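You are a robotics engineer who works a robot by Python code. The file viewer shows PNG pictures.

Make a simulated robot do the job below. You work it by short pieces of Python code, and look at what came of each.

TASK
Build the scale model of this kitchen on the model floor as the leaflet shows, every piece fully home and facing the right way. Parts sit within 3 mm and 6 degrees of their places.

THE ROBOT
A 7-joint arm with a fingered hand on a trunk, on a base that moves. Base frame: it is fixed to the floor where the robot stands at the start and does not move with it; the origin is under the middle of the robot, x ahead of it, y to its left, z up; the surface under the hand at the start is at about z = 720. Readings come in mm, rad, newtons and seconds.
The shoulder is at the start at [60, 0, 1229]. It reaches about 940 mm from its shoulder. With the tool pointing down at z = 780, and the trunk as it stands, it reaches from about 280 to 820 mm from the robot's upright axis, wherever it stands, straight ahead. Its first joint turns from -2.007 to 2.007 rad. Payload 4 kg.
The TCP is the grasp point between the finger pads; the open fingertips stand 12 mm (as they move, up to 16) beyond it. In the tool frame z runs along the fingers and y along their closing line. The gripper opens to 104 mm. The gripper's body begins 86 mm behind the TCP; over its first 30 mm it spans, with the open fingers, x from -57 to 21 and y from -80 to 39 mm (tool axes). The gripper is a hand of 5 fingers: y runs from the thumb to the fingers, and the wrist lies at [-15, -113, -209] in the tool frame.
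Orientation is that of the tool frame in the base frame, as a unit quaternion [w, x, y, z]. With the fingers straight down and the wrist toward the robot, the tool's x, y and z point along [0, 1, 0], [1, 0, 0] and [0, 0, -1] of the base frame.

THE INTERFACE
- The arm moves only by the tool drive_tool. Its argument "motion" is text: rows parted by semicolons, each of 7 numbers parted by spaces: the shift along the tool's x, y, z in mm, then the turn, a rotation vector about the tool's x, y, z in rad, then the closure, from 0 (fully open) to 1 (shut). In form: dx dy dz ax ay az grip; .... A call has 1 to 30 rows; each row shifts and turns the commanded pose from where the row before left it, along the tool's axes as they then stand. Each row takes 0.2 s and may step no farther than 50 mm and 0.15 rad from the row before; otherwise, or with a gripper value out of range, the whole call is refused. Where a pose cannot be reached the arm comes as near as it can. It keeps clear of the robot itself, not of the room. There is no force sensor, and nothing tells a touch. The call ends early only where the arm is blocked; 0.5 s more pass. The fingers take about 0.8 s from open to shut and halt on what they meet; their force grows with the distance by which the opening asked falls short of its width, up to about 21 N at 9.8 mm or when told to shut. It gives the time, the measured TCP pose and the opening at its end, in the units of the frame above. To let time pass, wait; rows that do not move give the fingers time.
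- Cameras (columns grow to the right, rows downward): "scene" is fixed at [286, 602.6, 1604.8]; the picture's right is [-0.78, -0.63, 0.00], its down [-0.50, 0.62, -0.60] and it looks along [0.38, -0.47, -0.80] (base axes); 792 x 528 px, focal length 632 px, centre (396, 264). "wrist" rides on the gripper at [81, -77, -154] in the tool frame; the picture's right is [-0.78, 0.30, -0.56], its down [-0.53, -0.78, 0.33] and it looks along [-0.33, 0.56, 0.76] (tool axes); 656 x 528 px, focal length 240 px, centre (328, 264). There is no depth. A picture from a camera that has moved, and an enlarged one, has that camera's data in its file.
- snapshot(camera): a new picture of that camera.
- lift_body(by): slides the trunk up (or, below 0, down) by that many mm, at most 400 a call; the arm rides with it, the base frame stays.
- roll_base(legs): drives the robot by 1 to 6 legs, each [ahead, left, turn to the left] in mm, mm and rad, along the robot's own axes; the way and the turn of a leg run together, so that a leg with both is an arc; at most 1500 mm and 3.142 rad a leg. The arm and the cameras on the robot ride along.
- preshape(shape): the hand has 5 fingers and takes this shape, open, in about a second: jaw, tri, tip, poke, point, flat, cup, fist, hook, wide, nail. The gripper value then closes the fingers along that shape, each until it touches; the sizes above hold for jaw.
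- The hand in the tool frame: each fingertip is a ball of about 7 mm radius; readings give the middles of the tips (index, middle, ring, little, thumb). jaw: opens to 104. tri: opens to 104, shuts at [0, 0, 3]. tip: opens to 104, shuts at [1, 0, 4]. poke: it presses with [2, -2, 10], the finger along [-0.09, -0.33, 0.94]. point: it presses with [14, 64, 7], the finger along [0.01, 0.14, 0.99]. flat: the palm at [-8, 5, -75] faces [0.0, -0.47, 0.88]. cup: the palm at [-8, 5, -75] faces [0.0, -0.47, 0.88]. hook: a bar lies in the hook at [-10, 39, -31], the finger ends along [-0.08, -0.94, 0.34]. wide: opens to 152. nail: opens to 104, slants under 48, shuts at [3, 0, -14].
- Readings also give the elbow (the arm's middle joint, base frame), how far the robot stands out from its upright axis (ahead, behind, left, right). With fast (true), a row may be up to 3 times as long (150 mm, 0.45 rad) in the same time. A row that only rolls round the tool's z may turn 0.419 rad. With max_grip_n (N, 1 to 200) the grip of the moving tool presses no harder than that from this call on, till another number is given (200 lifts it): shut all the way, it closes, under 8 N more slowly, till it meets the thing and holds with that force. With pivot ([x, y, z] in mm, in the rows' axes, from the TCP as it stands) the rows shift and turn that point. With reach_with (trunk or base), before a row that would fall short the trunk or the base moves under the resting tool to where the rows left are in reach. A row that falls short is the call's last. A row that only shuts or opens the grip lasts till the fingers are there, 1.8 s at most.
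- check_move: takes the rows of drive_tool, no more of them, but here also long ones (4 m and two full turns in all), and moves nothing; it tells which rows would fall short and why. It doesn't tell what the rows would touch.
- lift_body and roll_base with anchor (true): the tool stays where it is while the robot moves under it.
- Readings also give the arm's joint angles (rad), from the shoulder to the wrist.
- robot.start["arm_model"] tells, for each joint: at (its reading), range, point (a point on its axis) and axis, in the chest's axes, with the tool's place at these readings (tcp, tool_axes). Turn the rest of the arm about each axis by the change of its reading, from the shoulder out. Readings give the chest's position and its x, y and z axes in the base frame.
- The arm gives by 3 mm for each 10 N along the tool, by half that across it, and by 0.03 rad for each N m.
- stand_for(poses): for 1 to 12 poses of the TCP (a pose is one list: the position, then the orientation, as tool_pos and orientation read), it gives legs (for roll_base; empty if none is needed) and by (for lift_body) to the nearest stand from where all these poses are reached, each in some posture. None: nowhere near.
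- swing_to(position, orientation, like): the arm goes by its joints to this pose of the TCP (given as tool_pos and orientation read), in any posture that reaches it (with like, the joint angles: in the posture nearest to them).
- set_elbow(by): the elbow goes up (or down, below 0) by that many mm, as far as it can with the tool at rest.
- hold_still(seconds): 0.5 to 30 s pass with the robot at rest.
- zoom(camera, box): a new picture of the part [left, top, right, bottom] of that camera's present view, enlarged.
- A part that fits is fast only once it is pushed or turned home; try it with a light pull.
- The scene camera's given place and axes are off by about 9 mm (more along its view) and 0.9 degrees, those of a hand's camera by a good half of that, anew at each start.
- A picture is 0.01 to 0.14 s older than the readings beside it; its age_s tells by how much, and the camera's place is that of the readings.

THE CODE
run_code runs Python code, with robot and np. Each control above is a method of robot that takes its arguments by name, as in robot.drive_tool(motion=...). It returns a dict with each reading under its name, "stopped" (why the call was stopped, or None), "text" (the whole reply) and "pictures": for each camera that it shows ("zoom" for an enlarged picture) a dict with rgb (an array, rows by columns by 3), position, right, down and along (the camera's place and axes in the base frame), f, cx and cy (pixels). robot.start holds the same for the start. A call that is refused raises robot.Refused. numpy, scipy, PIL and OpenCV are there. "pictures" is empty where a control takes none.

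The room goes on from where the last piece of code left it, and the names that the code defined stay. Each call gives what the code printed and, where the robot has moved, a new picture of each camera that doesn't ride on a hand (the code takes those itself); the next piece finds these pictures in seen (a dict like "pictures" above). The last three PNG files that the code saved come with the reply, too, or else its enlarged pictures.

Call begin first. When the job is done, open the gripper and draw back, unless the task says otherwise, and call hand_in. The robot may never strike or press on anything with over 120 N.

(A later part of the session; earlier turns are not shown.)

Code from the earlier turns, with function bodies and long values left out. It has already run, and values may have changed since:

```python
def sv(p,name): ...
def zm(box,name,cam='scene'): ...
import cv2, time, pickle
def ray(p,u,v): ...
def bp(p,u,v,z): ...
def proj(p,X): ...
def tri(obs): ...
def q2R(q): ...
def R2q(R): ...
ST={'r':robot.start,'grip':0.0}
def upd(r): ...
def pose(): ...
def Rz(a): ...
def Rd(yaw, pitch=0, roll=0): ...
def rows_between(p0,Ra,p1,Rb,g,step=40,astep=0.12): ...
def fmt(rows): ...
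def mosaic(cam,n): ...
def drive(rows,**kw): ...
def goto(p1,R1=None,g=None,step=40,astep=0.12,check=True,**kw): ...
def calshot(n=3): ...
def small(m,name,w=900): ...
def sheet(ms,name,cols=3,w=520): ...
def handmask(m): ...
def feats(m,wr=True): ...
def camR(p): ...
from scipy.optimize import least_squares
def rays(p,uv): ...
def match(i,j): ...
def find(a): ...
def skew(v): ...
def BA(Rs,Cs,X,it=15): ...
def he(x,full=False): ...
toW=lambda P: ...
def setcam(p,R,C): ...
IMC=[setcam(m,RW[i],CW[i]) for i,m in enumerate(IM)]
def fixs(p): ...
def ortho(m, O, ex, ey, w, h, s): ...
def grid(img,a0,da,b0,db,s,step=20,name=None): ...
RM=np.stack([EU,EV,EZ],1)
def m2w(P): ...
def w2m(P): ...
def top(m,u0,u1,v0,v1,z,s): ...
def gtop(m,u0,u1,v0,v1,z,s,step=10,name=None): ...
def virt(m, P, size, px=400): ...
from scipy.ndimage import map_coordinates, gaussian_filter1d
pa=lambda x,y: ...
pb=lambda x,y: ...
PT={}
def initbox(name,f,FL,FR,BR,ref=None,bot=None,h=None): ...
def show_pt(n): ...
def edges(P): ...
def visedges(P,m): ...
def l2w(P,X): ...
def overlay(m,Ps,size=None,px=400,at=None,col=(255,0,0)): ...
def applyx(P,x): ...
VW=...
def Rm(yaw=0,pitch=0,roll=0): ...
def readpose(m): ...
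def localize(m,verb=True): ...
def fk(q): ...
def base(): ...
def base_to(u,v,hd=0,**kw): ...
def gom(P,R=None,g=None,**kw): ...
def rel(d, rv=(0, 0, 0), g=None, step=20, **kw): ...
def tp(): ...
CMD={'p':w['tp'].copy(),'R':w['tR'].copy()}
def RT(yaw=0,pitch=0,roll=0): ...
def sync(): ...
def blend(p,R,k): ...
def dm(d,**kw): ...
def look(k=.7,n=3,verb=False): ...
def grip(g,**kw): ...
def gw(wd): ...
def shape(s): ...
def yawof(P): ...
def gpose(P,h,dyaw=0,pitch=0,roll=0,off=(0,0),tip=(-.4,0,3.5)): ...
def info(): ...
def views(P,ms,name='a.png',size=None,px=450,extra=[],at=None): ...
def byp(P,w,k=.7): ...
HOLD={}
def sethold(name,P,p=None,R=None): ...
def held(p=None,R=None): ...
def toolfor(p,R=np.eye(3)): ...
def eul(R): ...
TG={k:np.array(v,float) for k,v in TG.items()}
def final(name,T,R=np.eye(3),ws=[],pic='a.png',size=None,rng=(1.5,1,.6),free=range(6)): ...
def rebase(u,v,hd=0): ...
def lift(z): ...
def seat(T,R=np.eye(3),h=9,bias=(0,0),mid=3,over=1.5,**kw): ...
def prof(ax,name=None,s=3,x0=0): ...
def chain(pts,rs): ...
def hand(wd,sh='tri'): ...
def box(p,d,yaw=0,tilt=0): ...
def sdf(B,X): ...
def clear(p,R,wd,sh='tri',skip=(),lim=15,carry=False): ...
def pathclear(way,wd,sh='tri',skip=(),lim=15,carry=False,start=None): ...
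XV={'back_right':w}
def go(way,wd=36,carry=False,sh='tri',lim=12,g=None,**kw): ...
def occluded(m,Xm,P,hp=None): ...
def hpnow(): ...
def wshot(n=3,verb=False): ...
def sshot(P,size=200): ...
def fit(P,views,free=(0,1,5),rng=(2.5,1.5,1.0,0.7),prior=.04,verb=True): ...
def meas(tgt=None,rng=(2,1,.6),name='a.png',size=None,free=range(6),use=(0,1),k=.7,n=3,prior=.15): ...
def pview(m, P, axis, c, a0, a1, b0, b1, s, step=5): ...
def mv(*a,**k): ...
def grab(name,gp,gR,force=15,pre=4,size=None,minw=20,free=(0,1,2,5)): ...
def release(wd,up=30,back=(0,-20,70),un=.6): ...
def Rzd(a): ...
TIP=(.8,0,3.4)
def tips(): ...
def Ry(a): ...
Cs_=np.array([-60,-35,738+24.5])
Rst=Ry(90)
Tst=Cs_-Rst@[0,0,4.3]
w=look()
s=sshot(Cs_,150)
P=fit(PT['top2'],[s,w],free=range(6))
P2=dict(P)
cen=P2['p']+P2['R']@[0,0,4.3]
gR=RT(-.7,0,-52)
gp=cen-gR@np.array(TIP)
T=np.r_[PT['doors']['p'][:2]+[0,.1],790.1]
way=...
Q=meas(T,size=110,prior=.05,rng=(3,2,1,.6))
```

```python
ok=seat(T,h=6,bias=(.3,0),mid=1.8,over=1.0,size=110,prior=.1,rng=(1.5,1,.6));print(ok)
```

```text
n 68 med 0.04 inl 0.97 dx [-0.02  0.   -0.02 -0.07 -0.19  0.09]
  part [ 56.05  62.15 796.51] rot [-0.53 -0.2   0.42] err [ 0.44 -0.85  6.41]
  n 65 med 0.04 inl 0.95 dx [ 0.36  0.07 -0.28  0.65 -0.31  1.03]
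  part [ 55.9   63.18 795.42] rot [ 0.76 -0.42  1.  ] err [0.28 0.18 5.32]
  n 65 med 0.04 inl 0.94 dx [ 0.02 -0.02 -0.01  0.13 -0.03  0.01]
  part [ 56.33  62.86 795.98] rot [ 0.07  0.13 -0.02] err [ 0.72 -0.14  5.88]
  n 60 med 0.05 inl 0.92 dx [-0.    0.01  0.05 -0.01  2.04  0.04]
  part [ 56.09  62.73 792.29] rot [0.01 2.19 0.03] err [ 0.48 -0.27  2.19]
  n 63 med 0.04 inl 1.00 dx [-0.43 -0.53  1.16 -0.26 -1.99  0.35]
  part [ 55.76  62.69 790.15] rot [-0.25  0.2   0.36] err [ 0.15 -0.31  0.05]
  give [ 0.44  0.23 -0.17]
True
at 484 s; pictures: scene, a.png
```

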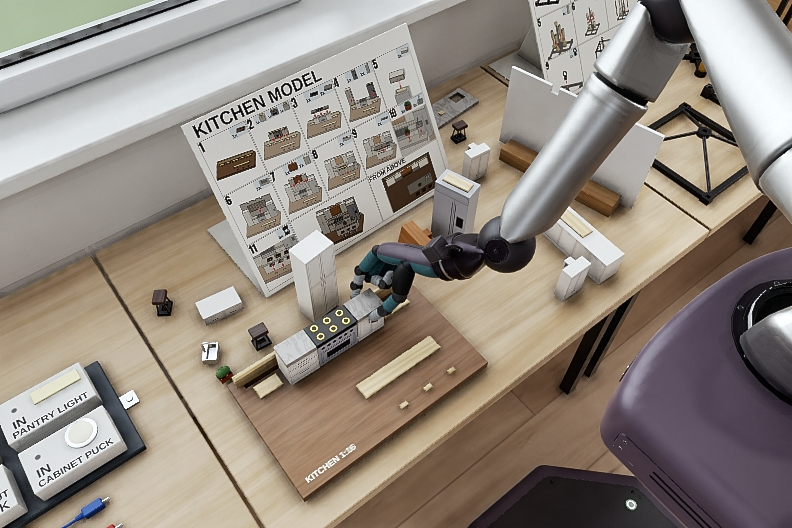

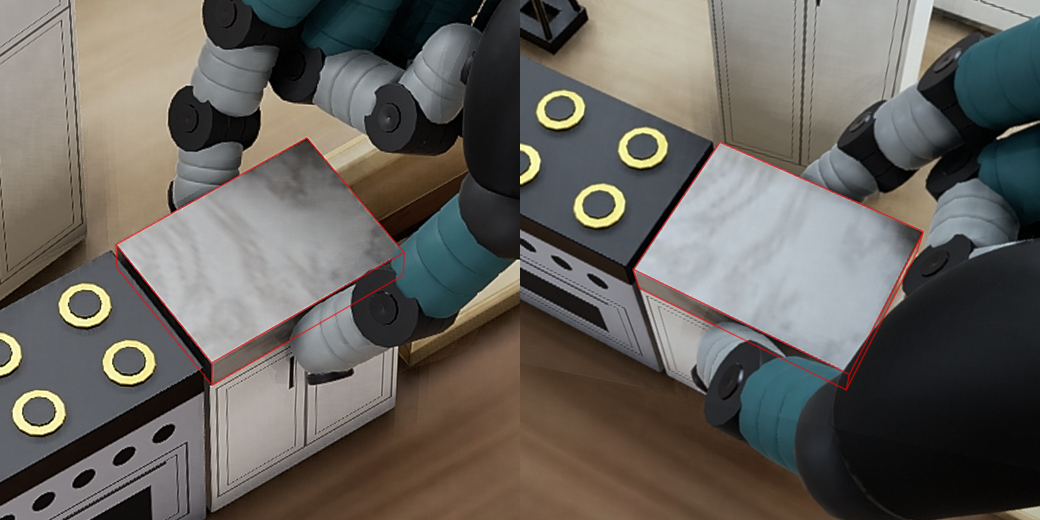

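```python
release(48,up=22,back=(15,-20,60),un=0);go([([150,-50,930],RT(0))],48,sh='tip');shape('tri');w=look()
for n in('top1','cook','top2'): final(n,TG[n] if n=='top2' else TG[n]+[0,0,.6],ws=[w],pic='c.png',size=170)
gp,gR=gpose(PT['pantry'],141);print(clear(gp,gR,54,lim=20))
go([(gp+[0,-10,90],gR),(gp+[0,0,50],gR)],54,g=gw(54),lim=20);look();info()
grab('pantry',gp,gR,force=15,size=200,minw=24)
dm([0,0,10],step=4);dm([0,0,90],step=20);Q=meas(name='b.png',size=220,prior=.05);tips()
```

```text
width 48.1 [[-0.8, 30.6, 3.4], [-8.5, -3.8, -48.4], [-0.3, -32.3, 3.1]]
  n 84 med 0.08 inl 0.99 dx [-0.51  0.14  0.16 -0.56  0.18 -1.16]
top1 err [-0.52  0.09  0.16] rot [-0.56  0.18 -1.16]
  n 98 med 0.05 inl 0.92 dx [ 0.15  0.17 -0.08 -0.94  0.55 -0.08]
cook err [ 0.11  0.1  -0.08] rot [-0.94  0.55 -0.08]
  n 77 med 0.04 inl 1.00 dx [-0.17 -0.17  0.03 -0.5   0.26  0.8 ]
top2 err [-0.19 -0.21  0.03] rot [-0.5   0.26  0.8 ]
[(8.5, 'pantry', 'index')]
tp [ 24.58 145.   914.1 ] q [-0.424, 0.929, -0.072, 1.712, 0.66, -0.161, -0.431] elbow [ 102.76 -130.74 1430.2 ] chest z 1221.2 w 53.2
  n 64 med 0.12 inl 0.81 dx [-0.1  -0.04  0.08]
  off [0.33 0.38 3.95]
  width 32.3 [[9.3, 21.9, 3.7], [-8.7, 21.3, 3.6], [0.1, -23.5, 3.4]]
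  n 61 med 0.15 inl 0.69 dx [ 0.3   0.24 -1.45  1.22]
  tips in part [[-10.02  21.2  141.99]
 [  7.97  20.24 142.06]
 [ -1.72 -24.37 142.38]]
  n 118 med 0.09 inl 0.77 dx [ 0.79 -0.7   0.09 -0.31 -0.72  0.57]
  part [ 28.08 145.98 818.93] rot [-0.38 -0.68 10.05] 
  tips in part [[-9.7, 21.6, 142.2], [8.3, 20.5, 142.0], [-2.0, -25.0, 142.1]]
at 500 s; pictures: scene, c.png, a.png, b.png
```

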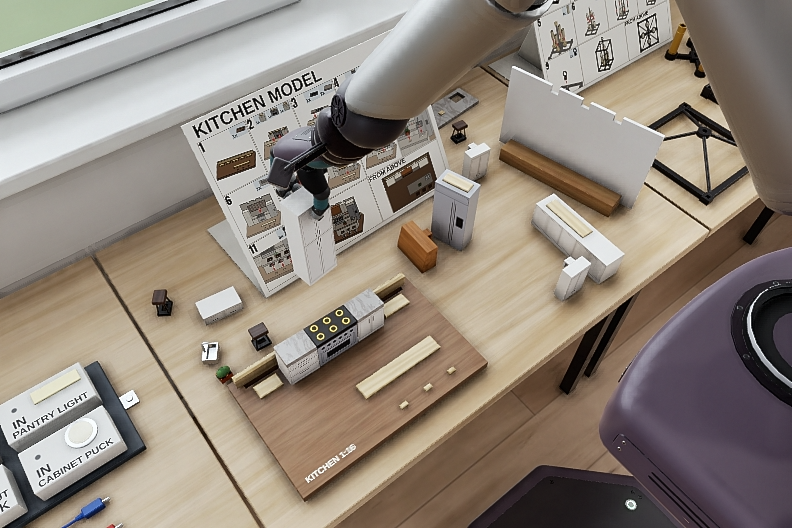

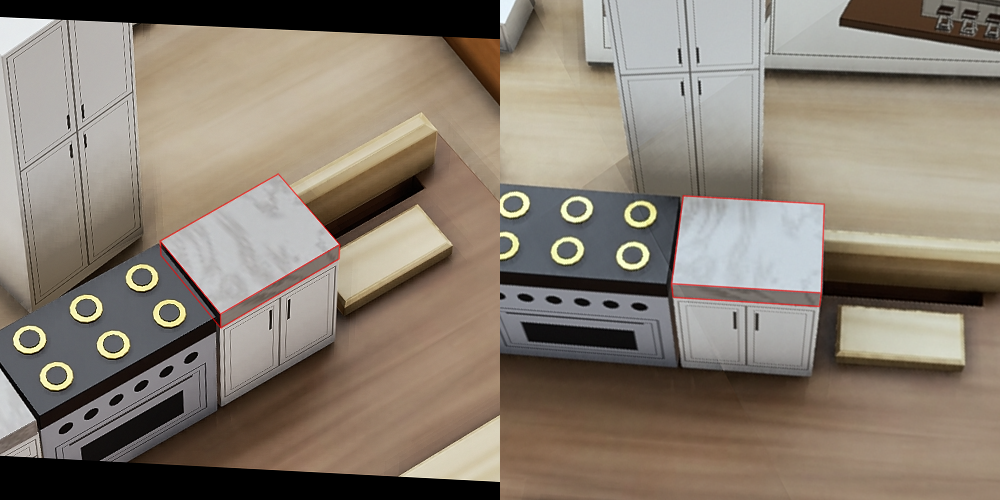

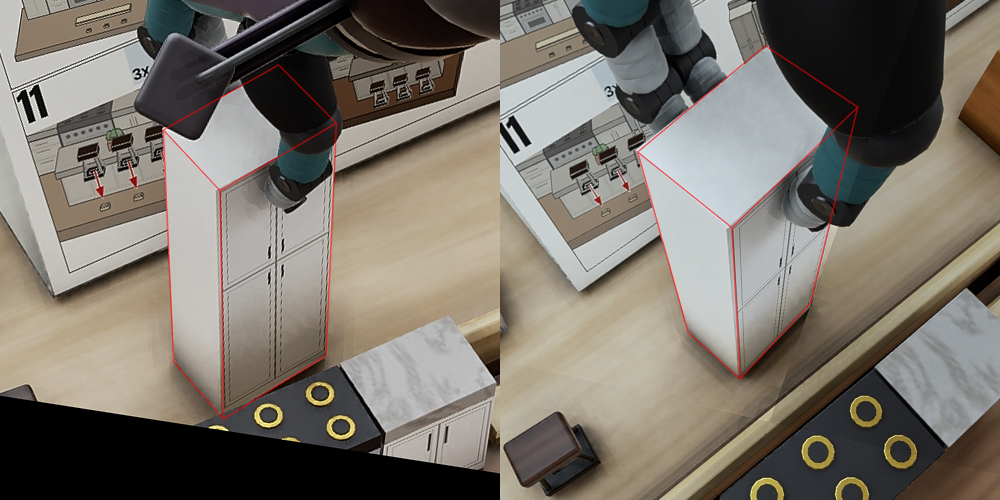

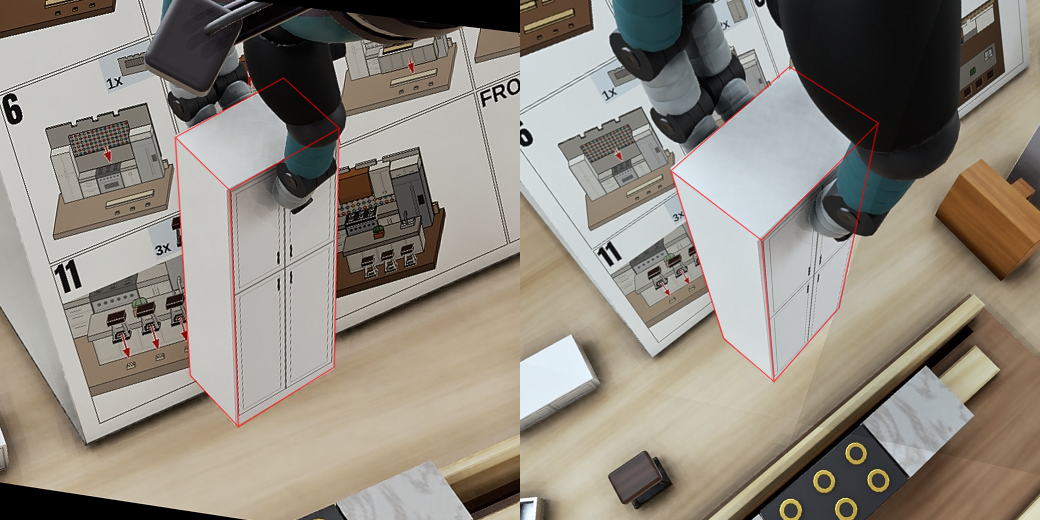

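```python
from scipy.ndimage import maximum_filter1d,minimum_filter1d
import inspect
def fit(P,views,free=(0,1,5),rng=(2.5,1.5,1.0,0.7),prior=.04,verb=True):
    free=list(free);P0=P;xs=np.zeros(9);clo=P.get('name') in('pantry','fridge','fcab','wc1','wc2','island','doors','drawers','range')
    for R_ in rng:
        obs=[];E=edges(P)
        for m in views:
            H,W=m['rgb'].shape[:2];seg=[];cl=P['R'].T@(w2m(m['position'])-P['p'])
            for k in visedges(P,m):
                A,B=E[k][:2];ns=int(np.clip(np.linalg.norm(B-A)/6,1,10))
                for s in range(ns): t=0.06+0.88*(s+np.linspace(0,1,9))/ns;seg.append((k,t,(A+t[:,None]*(B-A))))
            Xl=np.array([s[2][4] for s in seg]);Xm=Xl@P['R'].T+P['p'];oc=occluded(m,Xm,P,m.get('hp'))
            if P.get('x'):
                dC=w2m(m['position'])-Xm;dC/=np.linalg.norm(dC,axis=1,keepdims=True)
                for tt in(1.5,3,5,8,12,17,24,32): oc|=sdf(P,Xm+dC*tt)<-.3
            for (k,t,Xl),o_ in zip(seg,oc):
                if o_ or k in P.get('skip',()): continue
                Xw=l2w(P,Xl);zc=(Xw[4]-m['position'])@m['along']
                if zc<20: continue
                q=proj(m,Xw);mm=m['f']/zc;dd=q[-1]-q[0]
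                if np.linalg.norm(dd)<2: continue
                n=np.array([-dd[1],dd[0]])/np.linalg.norm(dd);rr=max(R_*mm,2);o=np.arange(-rr-7,rr+7,.25);Q=q[:,None]+o[None,:,None]*n-.5
                if Q.min()<0 or Q[...,0].max()>W-1 or Q[...,1].max()>H-1: continue
                pr=cv2.remap(m['rgb'],Q[...,0].astype(np.float32),Q[...,1].astype(np.float32),cv2.INTER_LINEAR).astype(float).mean(0)
                inner=min(E[k][2]@(cl-E[k][0]),E[k][3]@(cl-E[k][0]))>0
                if clo: L=int(4*(2+.6*mm))|1;pr=minimum_filter1d(maximum_filter1d(pr,L,axis=0),L,axis=0)
                g=np.linalg.norm(gaussian_filter1d(pr,3,axis=0,order=1),axis=1)*4
                pk=np.r_[False,(g[1:-1]>=g[:-2])&(g[1:-1]>g[2:]),False]&(np.abs(o)<=rr)&(g>4)
                if not pk.any(): continue
                j=np.argmax(pk*np.sqrt(g)*np.exp(-.5*(o/rr)**2))
                obs.append((m,k,t[4],q[4]+o[j]*n,n,mm,min(1,np.sqrt(g[j]/25))*(.6 if inner and clo else 1)))
        if len(obs)<5: print('  too few edges');return P0
        def f(y):
            x=np.zeros(9);x[free]=y;Q=applyx(P0,x);E=edges(Q)
            Xw=l2w(Q,np.array([E[k][0]+t*(E[k][1]-E[k][0]) for m,k,t,q,n,mm,w in obs]))
            r=np.array([w*((proj(m,X_)-q)@n)/mm for X_,(m,k,t,q,n,mm,w) in zip(Xw,obs)]);s=R_/5;f.r=r
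            return np.r_[np.sign(r)*s*np.sqrt(np.log1p((r/s)**2)),y*prior]
        s=least_squares(f,xs[free],max_nfev=15);xs[free]=s.x;P=applyx(P0,xs)
    r=np.abs(f.r)
    if verb: print('  n',len(obs),'med %.2f'%np.median(r),'inl %.2f'%(r<.25).mean(),'dx',xs[free])
    return P
Q=meas(name=None,prior=.05)
T=TG['pantry'];go([toolfor(T+[-10,-5,85])],carry=True,step=20);Q=meas(T,name=None,prior=.08)
go([toolfor(T+[-5,-2,40]),toolfor(T+[-3,0,12])],carry=True,step=15);info();Q=meas(T,size=200,prior=.08)
```

```text
n 118 med 0.03 inl 0.99 dx [-0.36 -0.65  0.87  0.07 -0.05 -2.28]
  part [ 27.74 145.39 819.81] rot [-0.34 -0.74  7.76] 
  n 113 med 0.03 inl 0.99 dx [-1.51 -0.04 -0.49  0.01  1.01  0.57]
  part [-129.14   57.15  823.46] rot [0.   0.76 0.51] err [-11.74  -5.7   85.46]
  leg 0 [(5.9, 'top1', 'HELD'), (6.3, 'drawers', 'HELD')]
  leg 1 [(3.5, 'top1', 'HELD'), (4.3, 'drawers', 'HELD'), (6.9, 'rail', 'HELD')]
tp [-122.03   63.5   895.2 ] q [-1.312, 1.19, -0.75, 1.646, 1.037, 0.134, 0.086] elbow [ -94.89 -300.38 1352.2 ] chest z 1222.0 w 29.1
  n 110 med 0.03 inl 0.99 dx [-0.28  0.    0.04 -0.    0.26  0.04]
  part [-123.35   62.32  749.59] rot [0.12 0.54 0.22] err [-5.95 -0.53 11.59]
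at 505 s; pictures: scene, a.png
```

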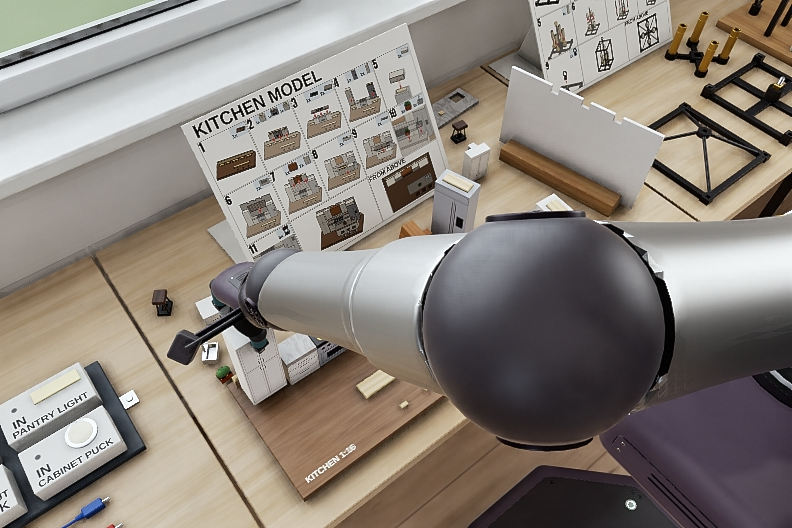

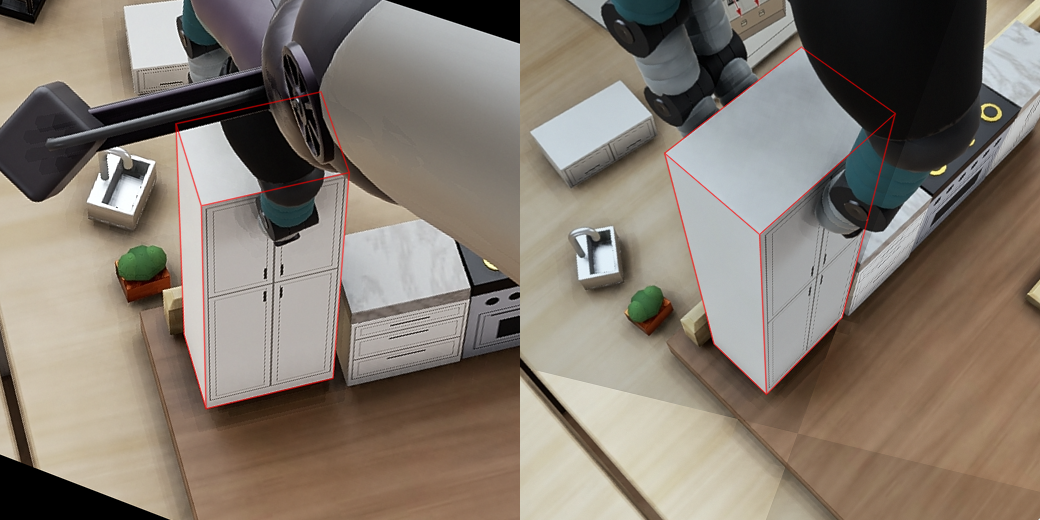

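```python
mv(*toolfor(T+[-2,0,10]),step=5)
ok=seat(T,bias=(-.3,0),size=200,prior=.1);print(ok)
if ok:
    release(50,up=25,back=(0,-10,40));go([([60,-60,980],RT(0))],50);info();w=look();final('pantry',T,ws=[w],pic='b.png',size=220)
```

```text
n 108 med 0.04 inl 1.00 dx [-0.23  0.1   0.07  0.16 -0.11 -1.85]
  part [-118.44   62.27  747.9 ] rot [-0.07 -0.01 -1.64] err [-1.04 -0.58  9.9 ]
  n 110 med 0.06 inl 0.99 dx [ 0.37  0.01  0.07  0.05 -0.13  0.14]
  part [-117.02   62.91  746.73] rot [-0.08 -0.17 -0.07] err [0.38 0.06 8.73]
  n 108 med 0.05 inl 0.98 dx [ 0.33 -0.65  0.14 -0.54  0.12  0.77]
  part [-117.34   62.59  741.04] rot [-0.47  0.24  0.72] err [ 0.06 -0.26  3.04]
  n 105 med 0.05 inl 0.97 dx [ 0.3   0.    0.09  0.04 -0.27  0.07]
  part [-117.34   62.58  738.02] rot [-0.39  0.03  0.79] err [ 0.06 -0.27  0.02]
  give [-0.17  0.78  1.28]
True
  width 49.5 [[10.0, 31.9, 5.0], [-9.0, 31.9, 4.0], [0.2, -32.6, 2.7]]
tp [ 60.   -57.67 979.5 ] q [-0.881, 0.531, -0.314, 2.395, 0.648, -0.368, -0.03] elbow [  79.8  -273.49 1525.3 ] chest z 1221.7 w 49.5
  n 137 med 0.05 inl 1.00 dx [ 0.15 -0.04 -0.14 -0.09  0.02  0.87]
pantry err [ 0.13 -0.17 -0.14] rot [-0.09  0.02  0.87]
at 516 s; pictures: scene, a.png, b.png
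```

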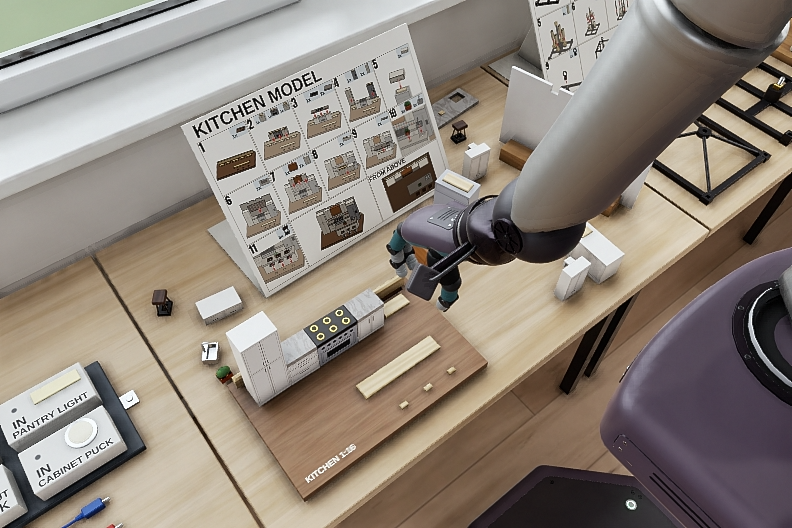

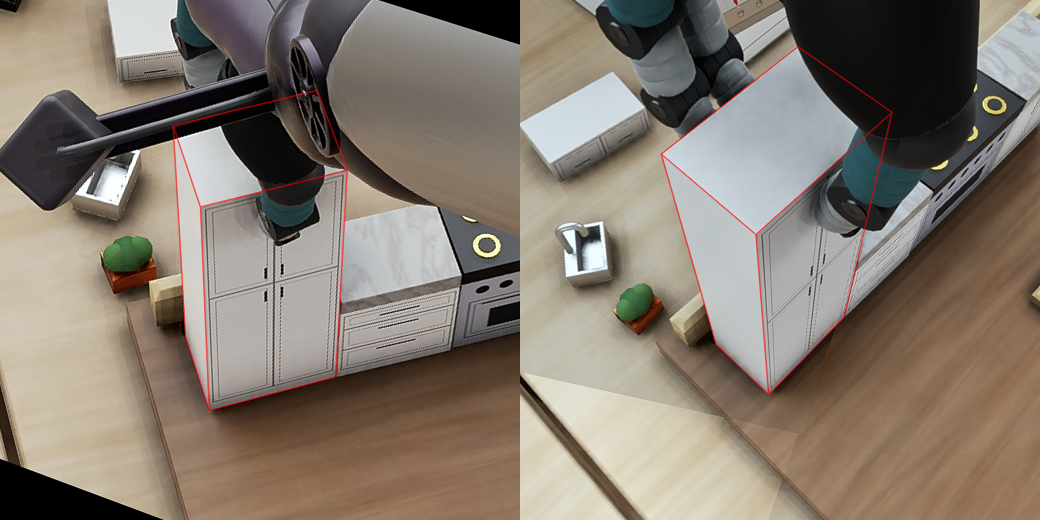

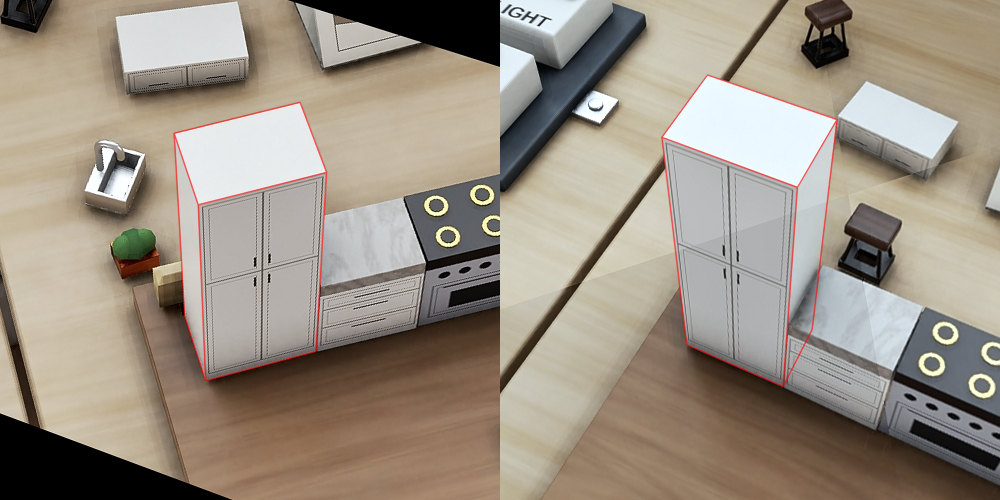

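```python
def swing(p,R,like):
    r=upd(robot.swing_to(position=[float(x) for x in m2w(p)],orientation=R2q(RM@R),like=[float(x) for x in like]))
    if r['stopped']: print('STOPPED',r['stopped'])
    sync();info()
mv([200,-40,1040],RT(0));swing([220,-20,1040],RT(-20),[.7,1.0,.9,2.0,1.0,-.9,-1.0])
PT['fridge']['x']=[((0,0,134.6),(48,20,4.3))]
gp,gR=gpose(PT['fridge'],123);print(clear(gp,gR,54,lim=20))
go([(gp+[0,-10,120],gR),(gp+[0,0,50],gR)],54,g=gw(54),lim=20);look();info()
PT['fridge']['x']=[]
grab('fridge',gp,gR,force=18,size=200,minw=24)
dm([0,0,10],step=4);dm([0,0,70],step=20);Q=meas(name='b.png',size=220,prior=.05);tips()
```

```text
tp [ 219.61  -19.94 1040.2 ] q [0.901, 0.511, 1.098, 2.393, 1.276, -0.681, -1.105] elbow [ 353.19 -279.75 1525.6 ] chest z 1220.4 w 49.5
[(8.5, 'fridge', 'index')]
tp [292.5  129.07 897.9 ] q [0.454, 1.173, 0.719, 1.635, 1.463, -1.175, -0.742] elbow [ 357.88  -95.23 1360.5 ] chest z 1222.0 w 53.4
  n 60 med 0.05 inl 0.75 dx [ 1.03 -0.27 -1.78]
  off [-0.3   0.5   5.48]
  width 29.8 [[8.0, 21.2, 4.2], [-9.4, 21.2, 4.1], [-0.5, -24.1, 2.8]]
  n 53 med 0.05 inl 0.92 dx [ 0.16 -0.48 -0.95 -0.77]
  tips in part [[ -9.65  21.61 121.22]
 [  7.75  21.89 121.33]
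 [ -0.41 -23.55 122.69]]
  n 120 med 0.06 inl 0.98 dx [-0.4   0.18  0.55 -0.15 -0.25  0.59]
  part [294.41 126.29 799.44] rot [  0.12  -0.39 -73.07] 
  tips in part [[-10.0, 21.9, 121.0], [8.5, 22.3, 120.7], [-0.8, -23.5, 122.0]]
at 532 s; pictures: scene, a.png, b.png
```

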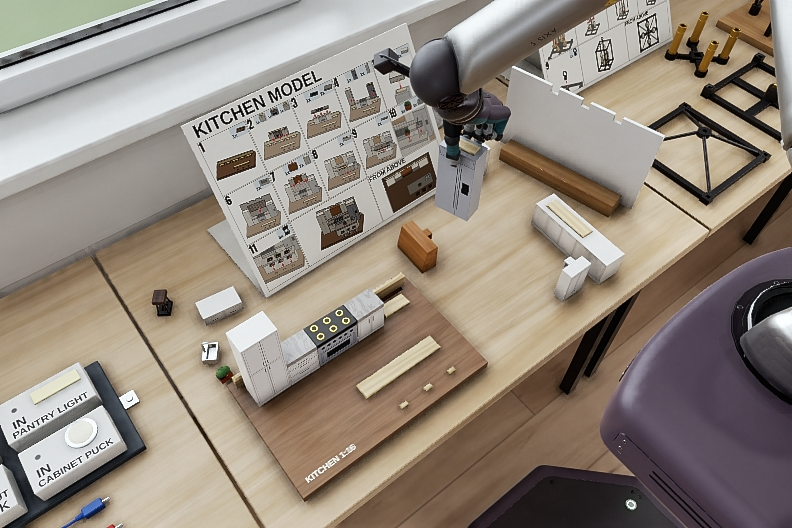

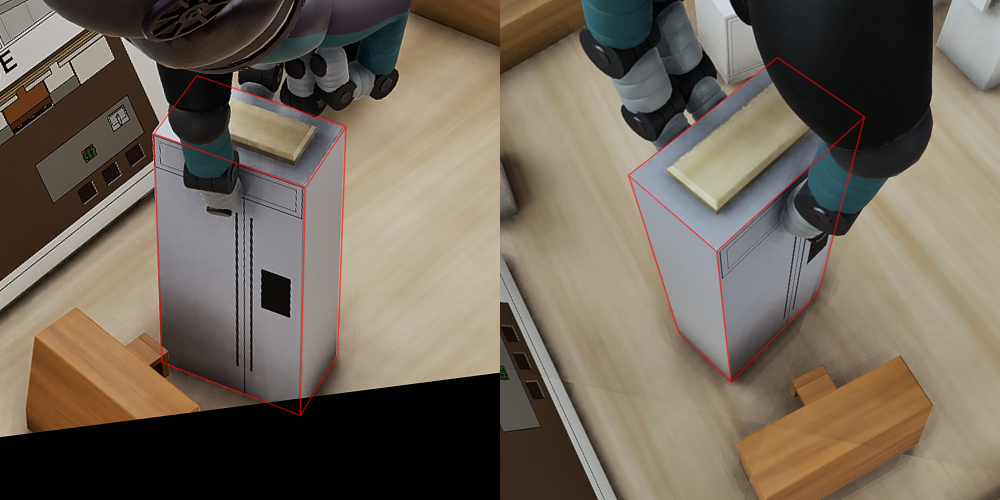

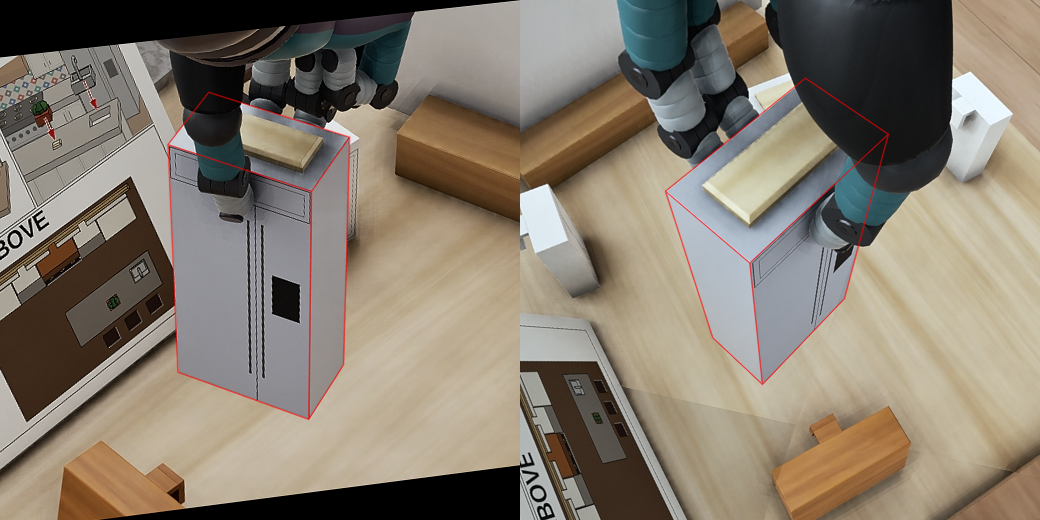

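```python
XV['hood1']=ST['w']
T=TG['fridge'];go([toolfor([230,40,810],Rzd(-30)),toolfor(T+[14,-5,70])],carry=True,step=20);Q=meas(T,name=None,prior=.08)
go([toolfor(T+[6,-2,40]),toolfor(T+[4,0,12])],carry=True,step=15);info();Q=meas(T,name=None,prior=.08)
mv(*toolfor(T+[2,0,10]),step=5)
ok=seat(T,bias=(.3,0),size=200,prior=.1);print(ok)
if ok:
    release(50,up=25,back=(0,-10,40));go([([230,-40,960],RT(0))],50);info();w=look();XV['hood2']=w;final('fridge',T,ws=[w],pic='b.png',size=220)
```

```text
n 117 med 0.05 inl 0.91 dx [-0.6   0.   -0.25 -0.05  0.79 -0.02]
  part [123.69  57.58 807.58] rot [0.03 0.95 0.19] err [10.84 -5.27 69.58]
  leg 0 [(6.8, 'doors', 'HELD'), (7.0, 'top2', 'HELD')]
  leg 1 [(4.7, 'doors', 'HELD'), (4.7, 'top2', 'HELD'), (6.9, 'rail', 'HELD')]
tp [115.44  63.64 876.3 ] q [0.4, 1.159, 0.737, 2.021, 0.716, -0.801, -1.026] elbow [ 342.26  -88.53 1360.2 ] chest z 1221.7 w 28.8
  n 97 med 0.07 inl 0.95 dx [-0.07  0.04 -0.19 -0.07  0.21  0.15]
  part [116.13  61.81 750.7 ] rot [-0.27  0.24 -0.12] err [ 3.28 -1.04 12.7 ]
  n 95 med 0.07 inl 0.96 dx [-0.06 -0.1   0.22  0.01  0.07  0.08]
  part [113.67  62.54 746.23] rot [ 0.13 -0.04 -0.06] err [ 0.82 -0.31  8.23]
  n 91 med 0.09 inl 0.97 dx [-0.08 -0.2   0.05 -0.2   0.03 -0.18]
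  part [112.18  62.89 741.41] rot [-0.12  0.01 -0.2 ] err [-0.67  0.04  3.41]
  n 89 med 0.08 inl 1.00 dx [ 0.13 -0.36  0.12 -0.34 -0.06  0.12]
  part [112.3   62.89 738.07] rot [-0.49 -0.05 -0.11] err [-0.55  0.04  0.07]
  give [-0.83  1.13  1.4 ]
True
  width 50.2 [[7.6, 31.9, 4.6], [-9.4, 31.8, 3.9], [0.6, -32.6, 3.9]]
tp [228.61 -40.49 959.  ] q [0.915, 0.813, 0.836, 2.443, 0.524, -0.635, -0.99] elbow [ 417.35 -229.49 1463.4 ] chest z 1221.7 w 50.2
  n 144 med 0.02 inl 0.90 dx [-0.27  0.19 -0.12 -0.07 -0.02 -0.01]
fridge err [-0.25  0.11 -0.12] rot [-0.07 -0.02 -0.01]
at 548 s; pictures: scene, a.png, b.png
```

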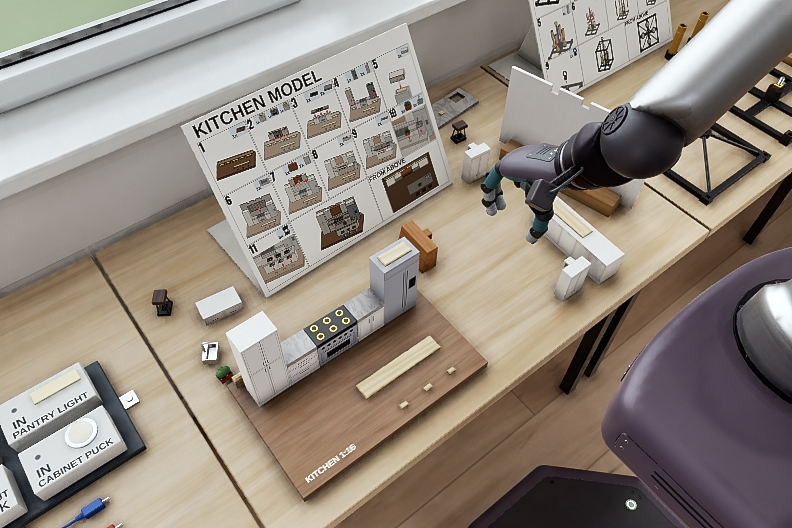

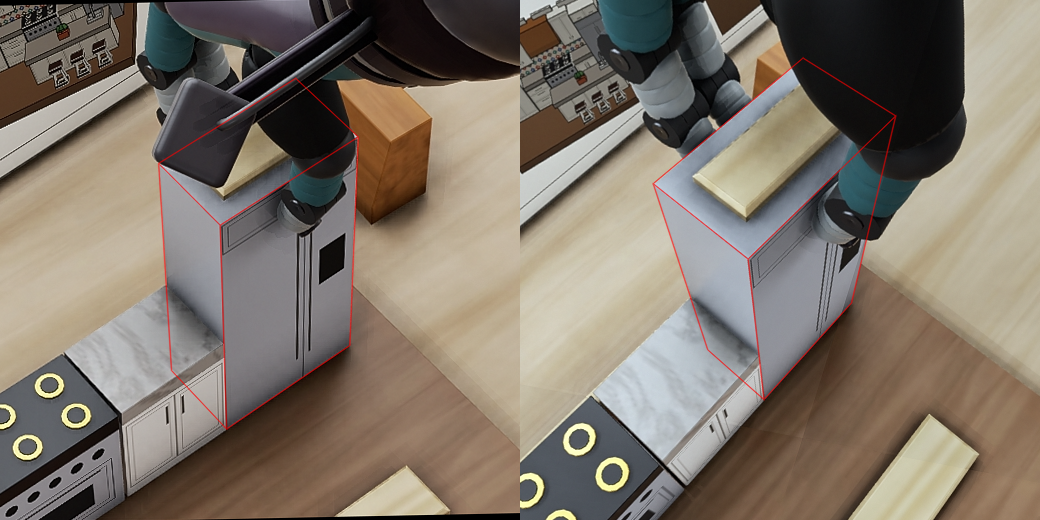

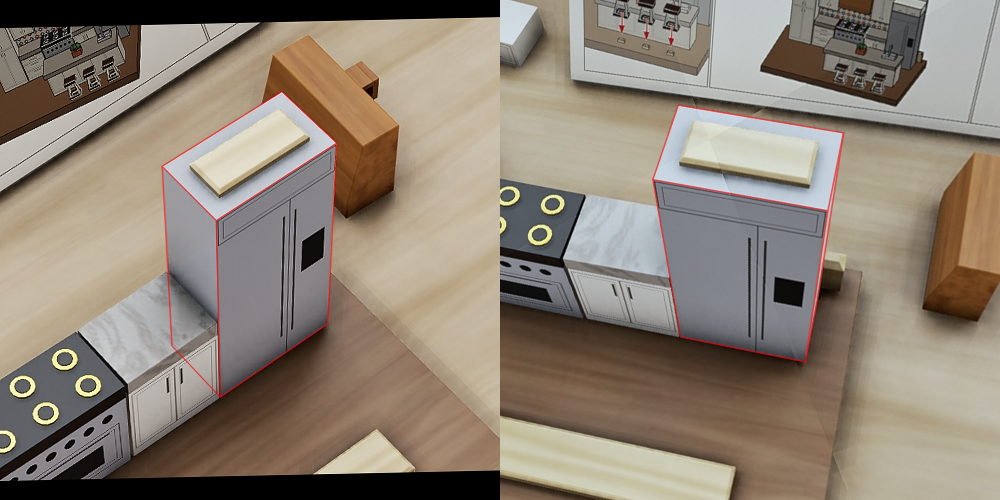

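```python
mv([150,-40,1000],RT(0));rebase(0,-445);print(CMD['p'])
PT['fcab']=fit(PT['fcab'],[IMC[i] for i in VW['fcab']],free=(0,1,5,8));show_pt('fcab')
for pit,rol in((0,0),(0,-10),(5,0),(5,-10),(8,-5)):
    gp,gR=gpose(PT['fcab'],13,pitch=pit,roll=rol);print(pit,rol,clear(gp,gR,52,lim=30))
```

```text
base [  -4.5 -448.8   -0.3]
[ -68.03  -38.95 1000.4 ]
  n 227 med 0.06 inl 0.85 dx [-0.03  0.22 -0.03 -0.24]
fcab p [-104.33  238.83  720.  ] yaw,about v,about u [-6.64  0.    0.  ] d [64.   36.   19.56]
0 0 [(5.3, 'table', 'middle'), (5.8, 'leaf', 'palm'), (7.5, 'fcab', 'index'), (18.6, 'pantry', 'flange'), (24.5, 'sink', 'thumb')]
0 -10 [(4.1, 'table', 'index'), (7.5, 'fcab', 'index'), (20.7, 'leaf', 'palm'), (21.0, 'sink', 'thumb'), (21.4, 'pantry', 'flange')]
5 0 [(2.1, 'leaf', 'palm'), (2.4, 'table', 'middle'), (7.4, 'fcab', 'index'), (26.0, 'sink', 'thumb')]
5 -10 [(1.2, 'table', 'index'), (7.3, 'fcab', 'index'), (17.8, 'leaf', 'palm'), (23.3, 'sink', 'thumb')]
8 -5 [(0.2, 'table', 'index'), (7.1, 'fcab', 'index'), (9.0, 'leaf', 'palm'), (25.8, 'sink', 'thumb')]
at 551 s; pictures: scene
```

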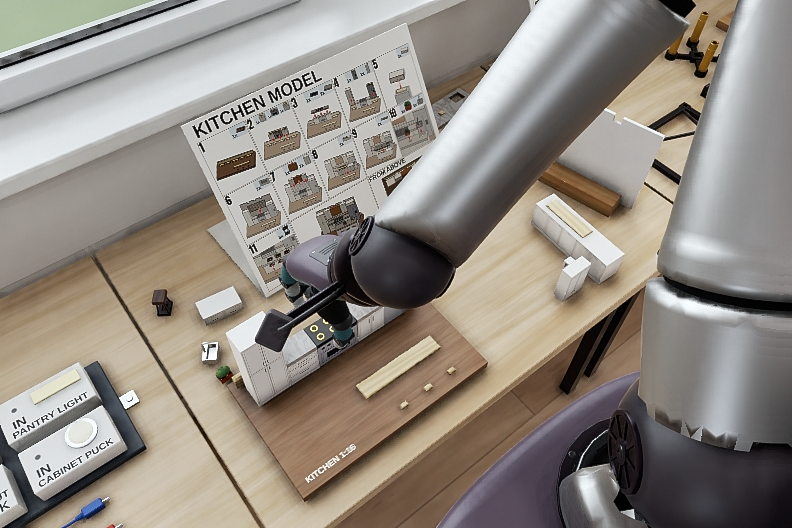

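```python
gp,gR=gpose(PT['fcab'],12.3,roll=-10)
go([(gp+[0,-20,215],gR),(gp+[-2,0,110],gR)],52,g=gw(52),lim=25);w=look(n=4,verb=True);info();XV['left1']=w
go([(gp+[0,0,45],gR)],52,lim=25);w=look(n=4,verb=True);XV['left2']=w;info()
grab('fcab',gp,gR,force=12,size=130,minw=24)
dm([0,0,10],step=4);dm([-2,0,50],step=20);Q=meas(name='b.png',size=130,prior=.05,use=(1,));tips();small(XV['left1'],'c.png')
```

```text
loc n 70 inl 10 corr [ 0.31  0.44  0.3   0.01  0.03 -0.04]
tp [-106.28  240.61  845.4 ] q [0.096, 1.328, 0.59, 1.307, 1.251, -0.724, -1.532] elbow [  29.71  -46.91 1305.4 ] chest z 1221.1 w 51.6
  loc n 73 inl 12 corr [ 0.62 -0.06  0.47 -0.   -0.    0.01]
tp [-106.37  238.43  779.6 ] q [0.068, 1.484, 0.553, 1.197, 1.143, -0.688, -1.463] elbow [  21.16  -38.39 1257.1 ] chest z 1223.7 w 51.6
  n 50 med 0.07 inl 1.00 dx [0.16 0.06 0.12]
  off [ 0.7  -0.54  4.1 ]
  width 31.1 [[8.4, 23.2, 3.9], [-8.9, 21.3, 4.0], [-0.2, -24.1, 2.8]]
  n 39 med 0.07 inl 0.95 dx [ 0.94  0.83 -0.09 -1.2 ]
  tips in part [[ -9.31  23.08  10.35]
 [  7.79  21.57  13.21]
 [  0.05 -24.02  12.98]]
  n 39 med 0.02 inl 1.00 dx [-0.42 -0.58  0.4  -1.55 -0.92 -0.02]
  part [-108.26  238.74  780.18] rot [-1.55 -0.96 -7.83] 
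  tips in part [[-9.3, 22.4, 10.6], [8.2, 22.1, 13.2], [0.4, -23.4, 12.0]]
at 563 s; pictures: scene, a.png, b.png, c.png
```

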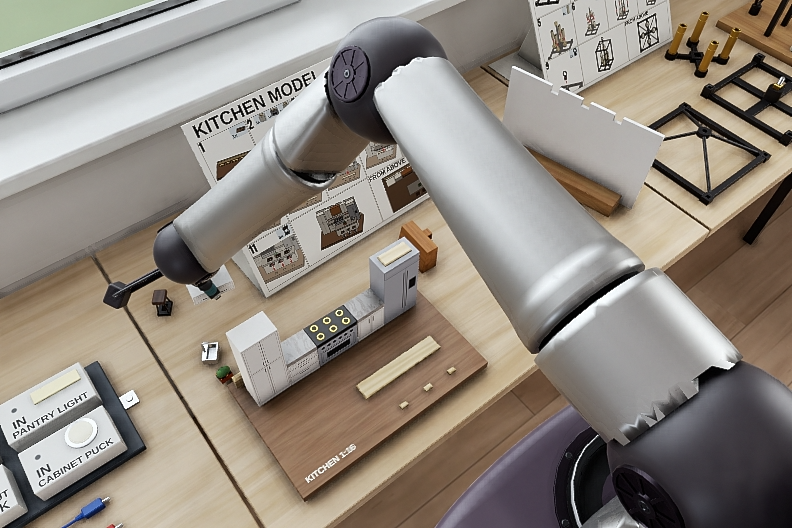

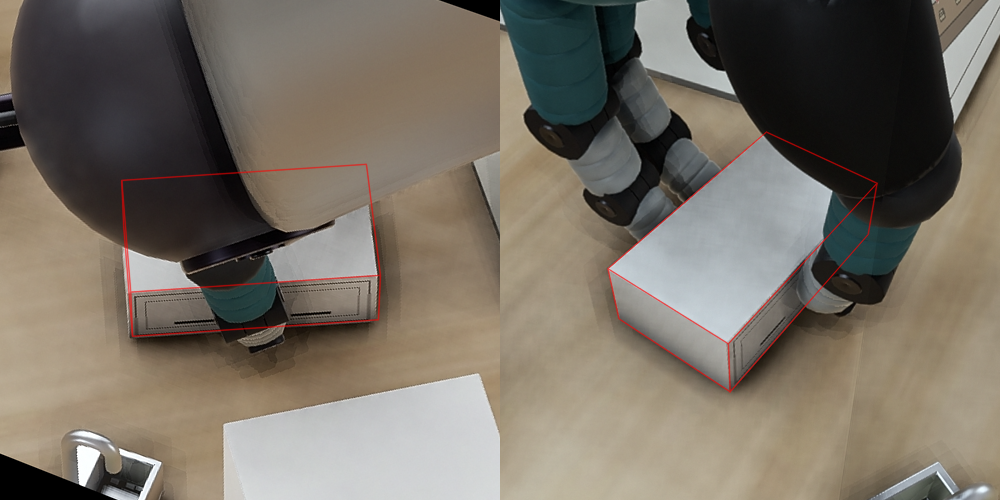

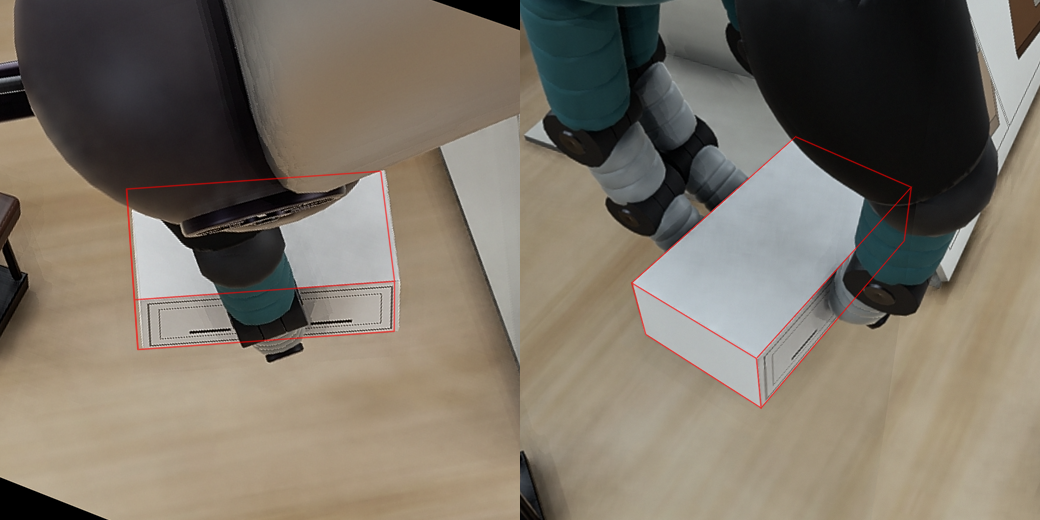

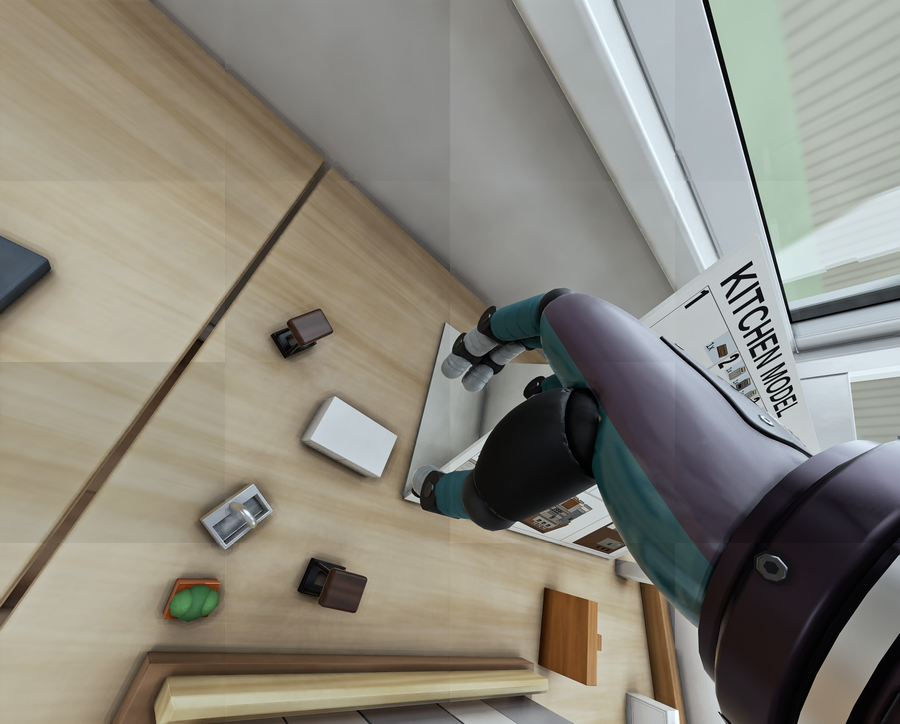

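```python
PT['fridge']['x']=[((0,0,134.6),(48,20,4.3))]
T=np.r_[PT['fridge']['p'][:2],873.0];TG['fcab']=T
go([toolfor([-110,215,920]),toolfor([20,90,925]),toolfor(T+[0,0,40])],carry=True,step=25);Q=meas(T,name=None,prior=.08)
go([toolfor(T+[0,0,12])],carry=True,step=10);info();Q=meas(T,name=None,prior=.1)
ok=seat(T,h=6.5,mid=2,over=1.5,size=130,prior=.15);print(ok)
```

```text
n 54 med 0.03 inl 0.96 dx [ 0.21  0.24 -0.25  0.29  0.2   1.03]
  part [111.94  61.69 912.07] rot [0.6  0.06 1.01] err [-0.66 -1.28 39.07]
  leg 0 [(11.4, 'fridge', 'HELD')]
tp [111.51  63.72 900.3 ] q [0.857, 1.007, 0.649, 2.059, 0.499, -0.543, -1.239] elbow [ 220.85 -192.42 1405.3 ] chest z 1216.7 w 30.3
  n 58 med 0.04 inl 0.98 dx [-0.26 -0.25  0.27  0.14 -0.09 -0.33]
  part [111.82  62.54 885.39] rot [-0.09 -0.11 -0.17] err [-0.78 -0.43 12.39]
  n 57 med 0.05 inl 1.00 dx [-0.02 -0.03  0.05 -0.14  0.07  0.  ]
  part [112.87  62.96 879.31] rot [-0.21 -0.02 -0.19] err [ 0.27 -0.    6.31]
  n 54 med 0.05 inl 1.00 dx [ 0.21  0.3  -0.44  0.21  0.38  0.01]
  part [112.84  62.91 874.69] rot [-0.02  0.35 -0.15] err [ 0.24 -0.05  1.69]
  n 53 med 0.03 inl 1.00 dx [ 0.03 -0.04  0.37 -0.71 -0.34  0.16]
  part [112.77  63.06 873.05] rot [-0.69 -0.06 -0.03] err [0.16 0.09 0.05]
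  give [-0.09 -0.03  1.62]
True
at 574 s; pictures: scene, a.png
```

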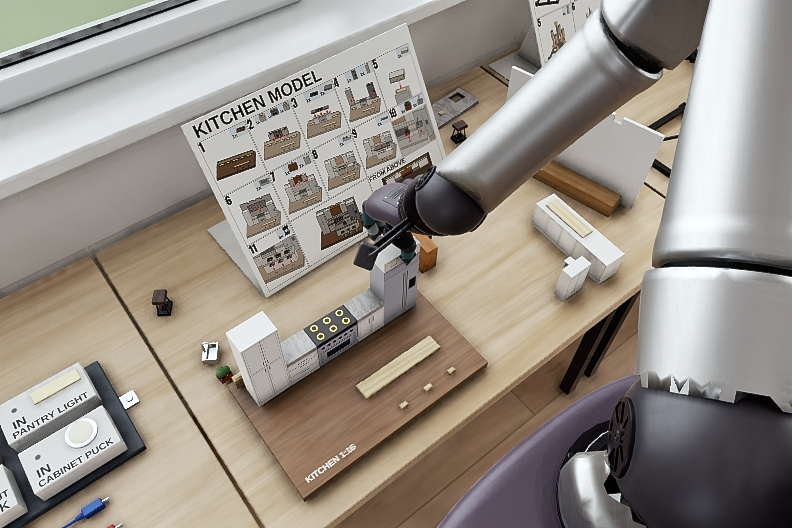

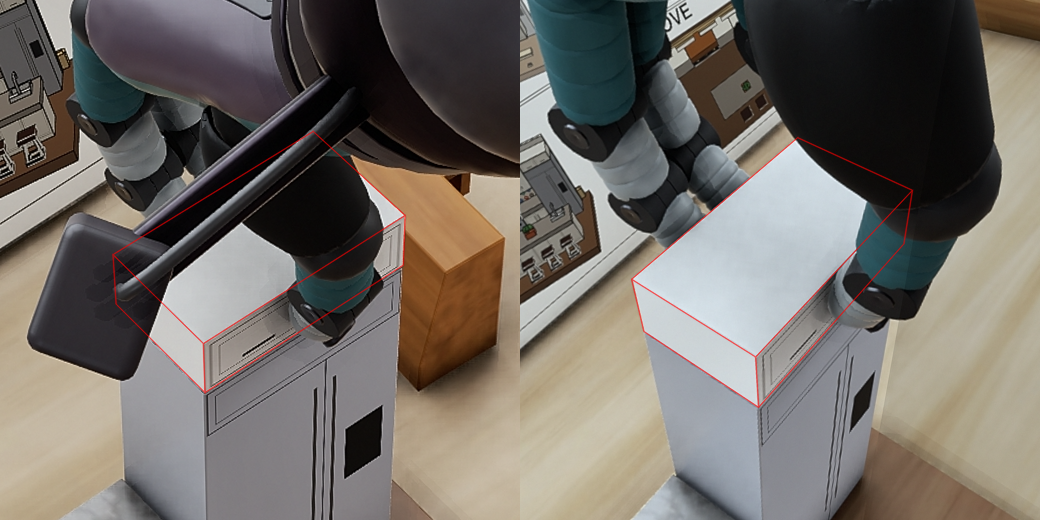

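```python
release(50,up=25,back=(0,-10,40));go([([150,-60,980],RT(0))],50);w=look();final('fcab',T,ws=[w],pic=None)
ims=[]
for n in('plant','sink','stool2','stool1'):
    s=sshot(PT[n]['p']+[0,0,15],100);XV['s_'+n]=s
    for m in(s,XV['left1'],XV['left2'],XV['step2'] if n=='sink' else IMC[5]): ims.append(virt(m,m2w(PT[n]['p']+[0,0,18]),70,380)['rgb'])
sheet(ims,'a.png',4,380)
```

```text
width 50.3 [[8.9, 32.5, 4.0], [-7.5, 32.2, 3.4], [-0.2, -32.8, 3.3]]
  n 114 med 0.05 inl 0.89 dx [ 0.2   0.08  0.08 -0.46 -0.06 -0.01]
fcab err [0.21 0.   0.08] rot [-0.46 -0.06 -0.01]
at 580 s; pictures: scene, a.png
```

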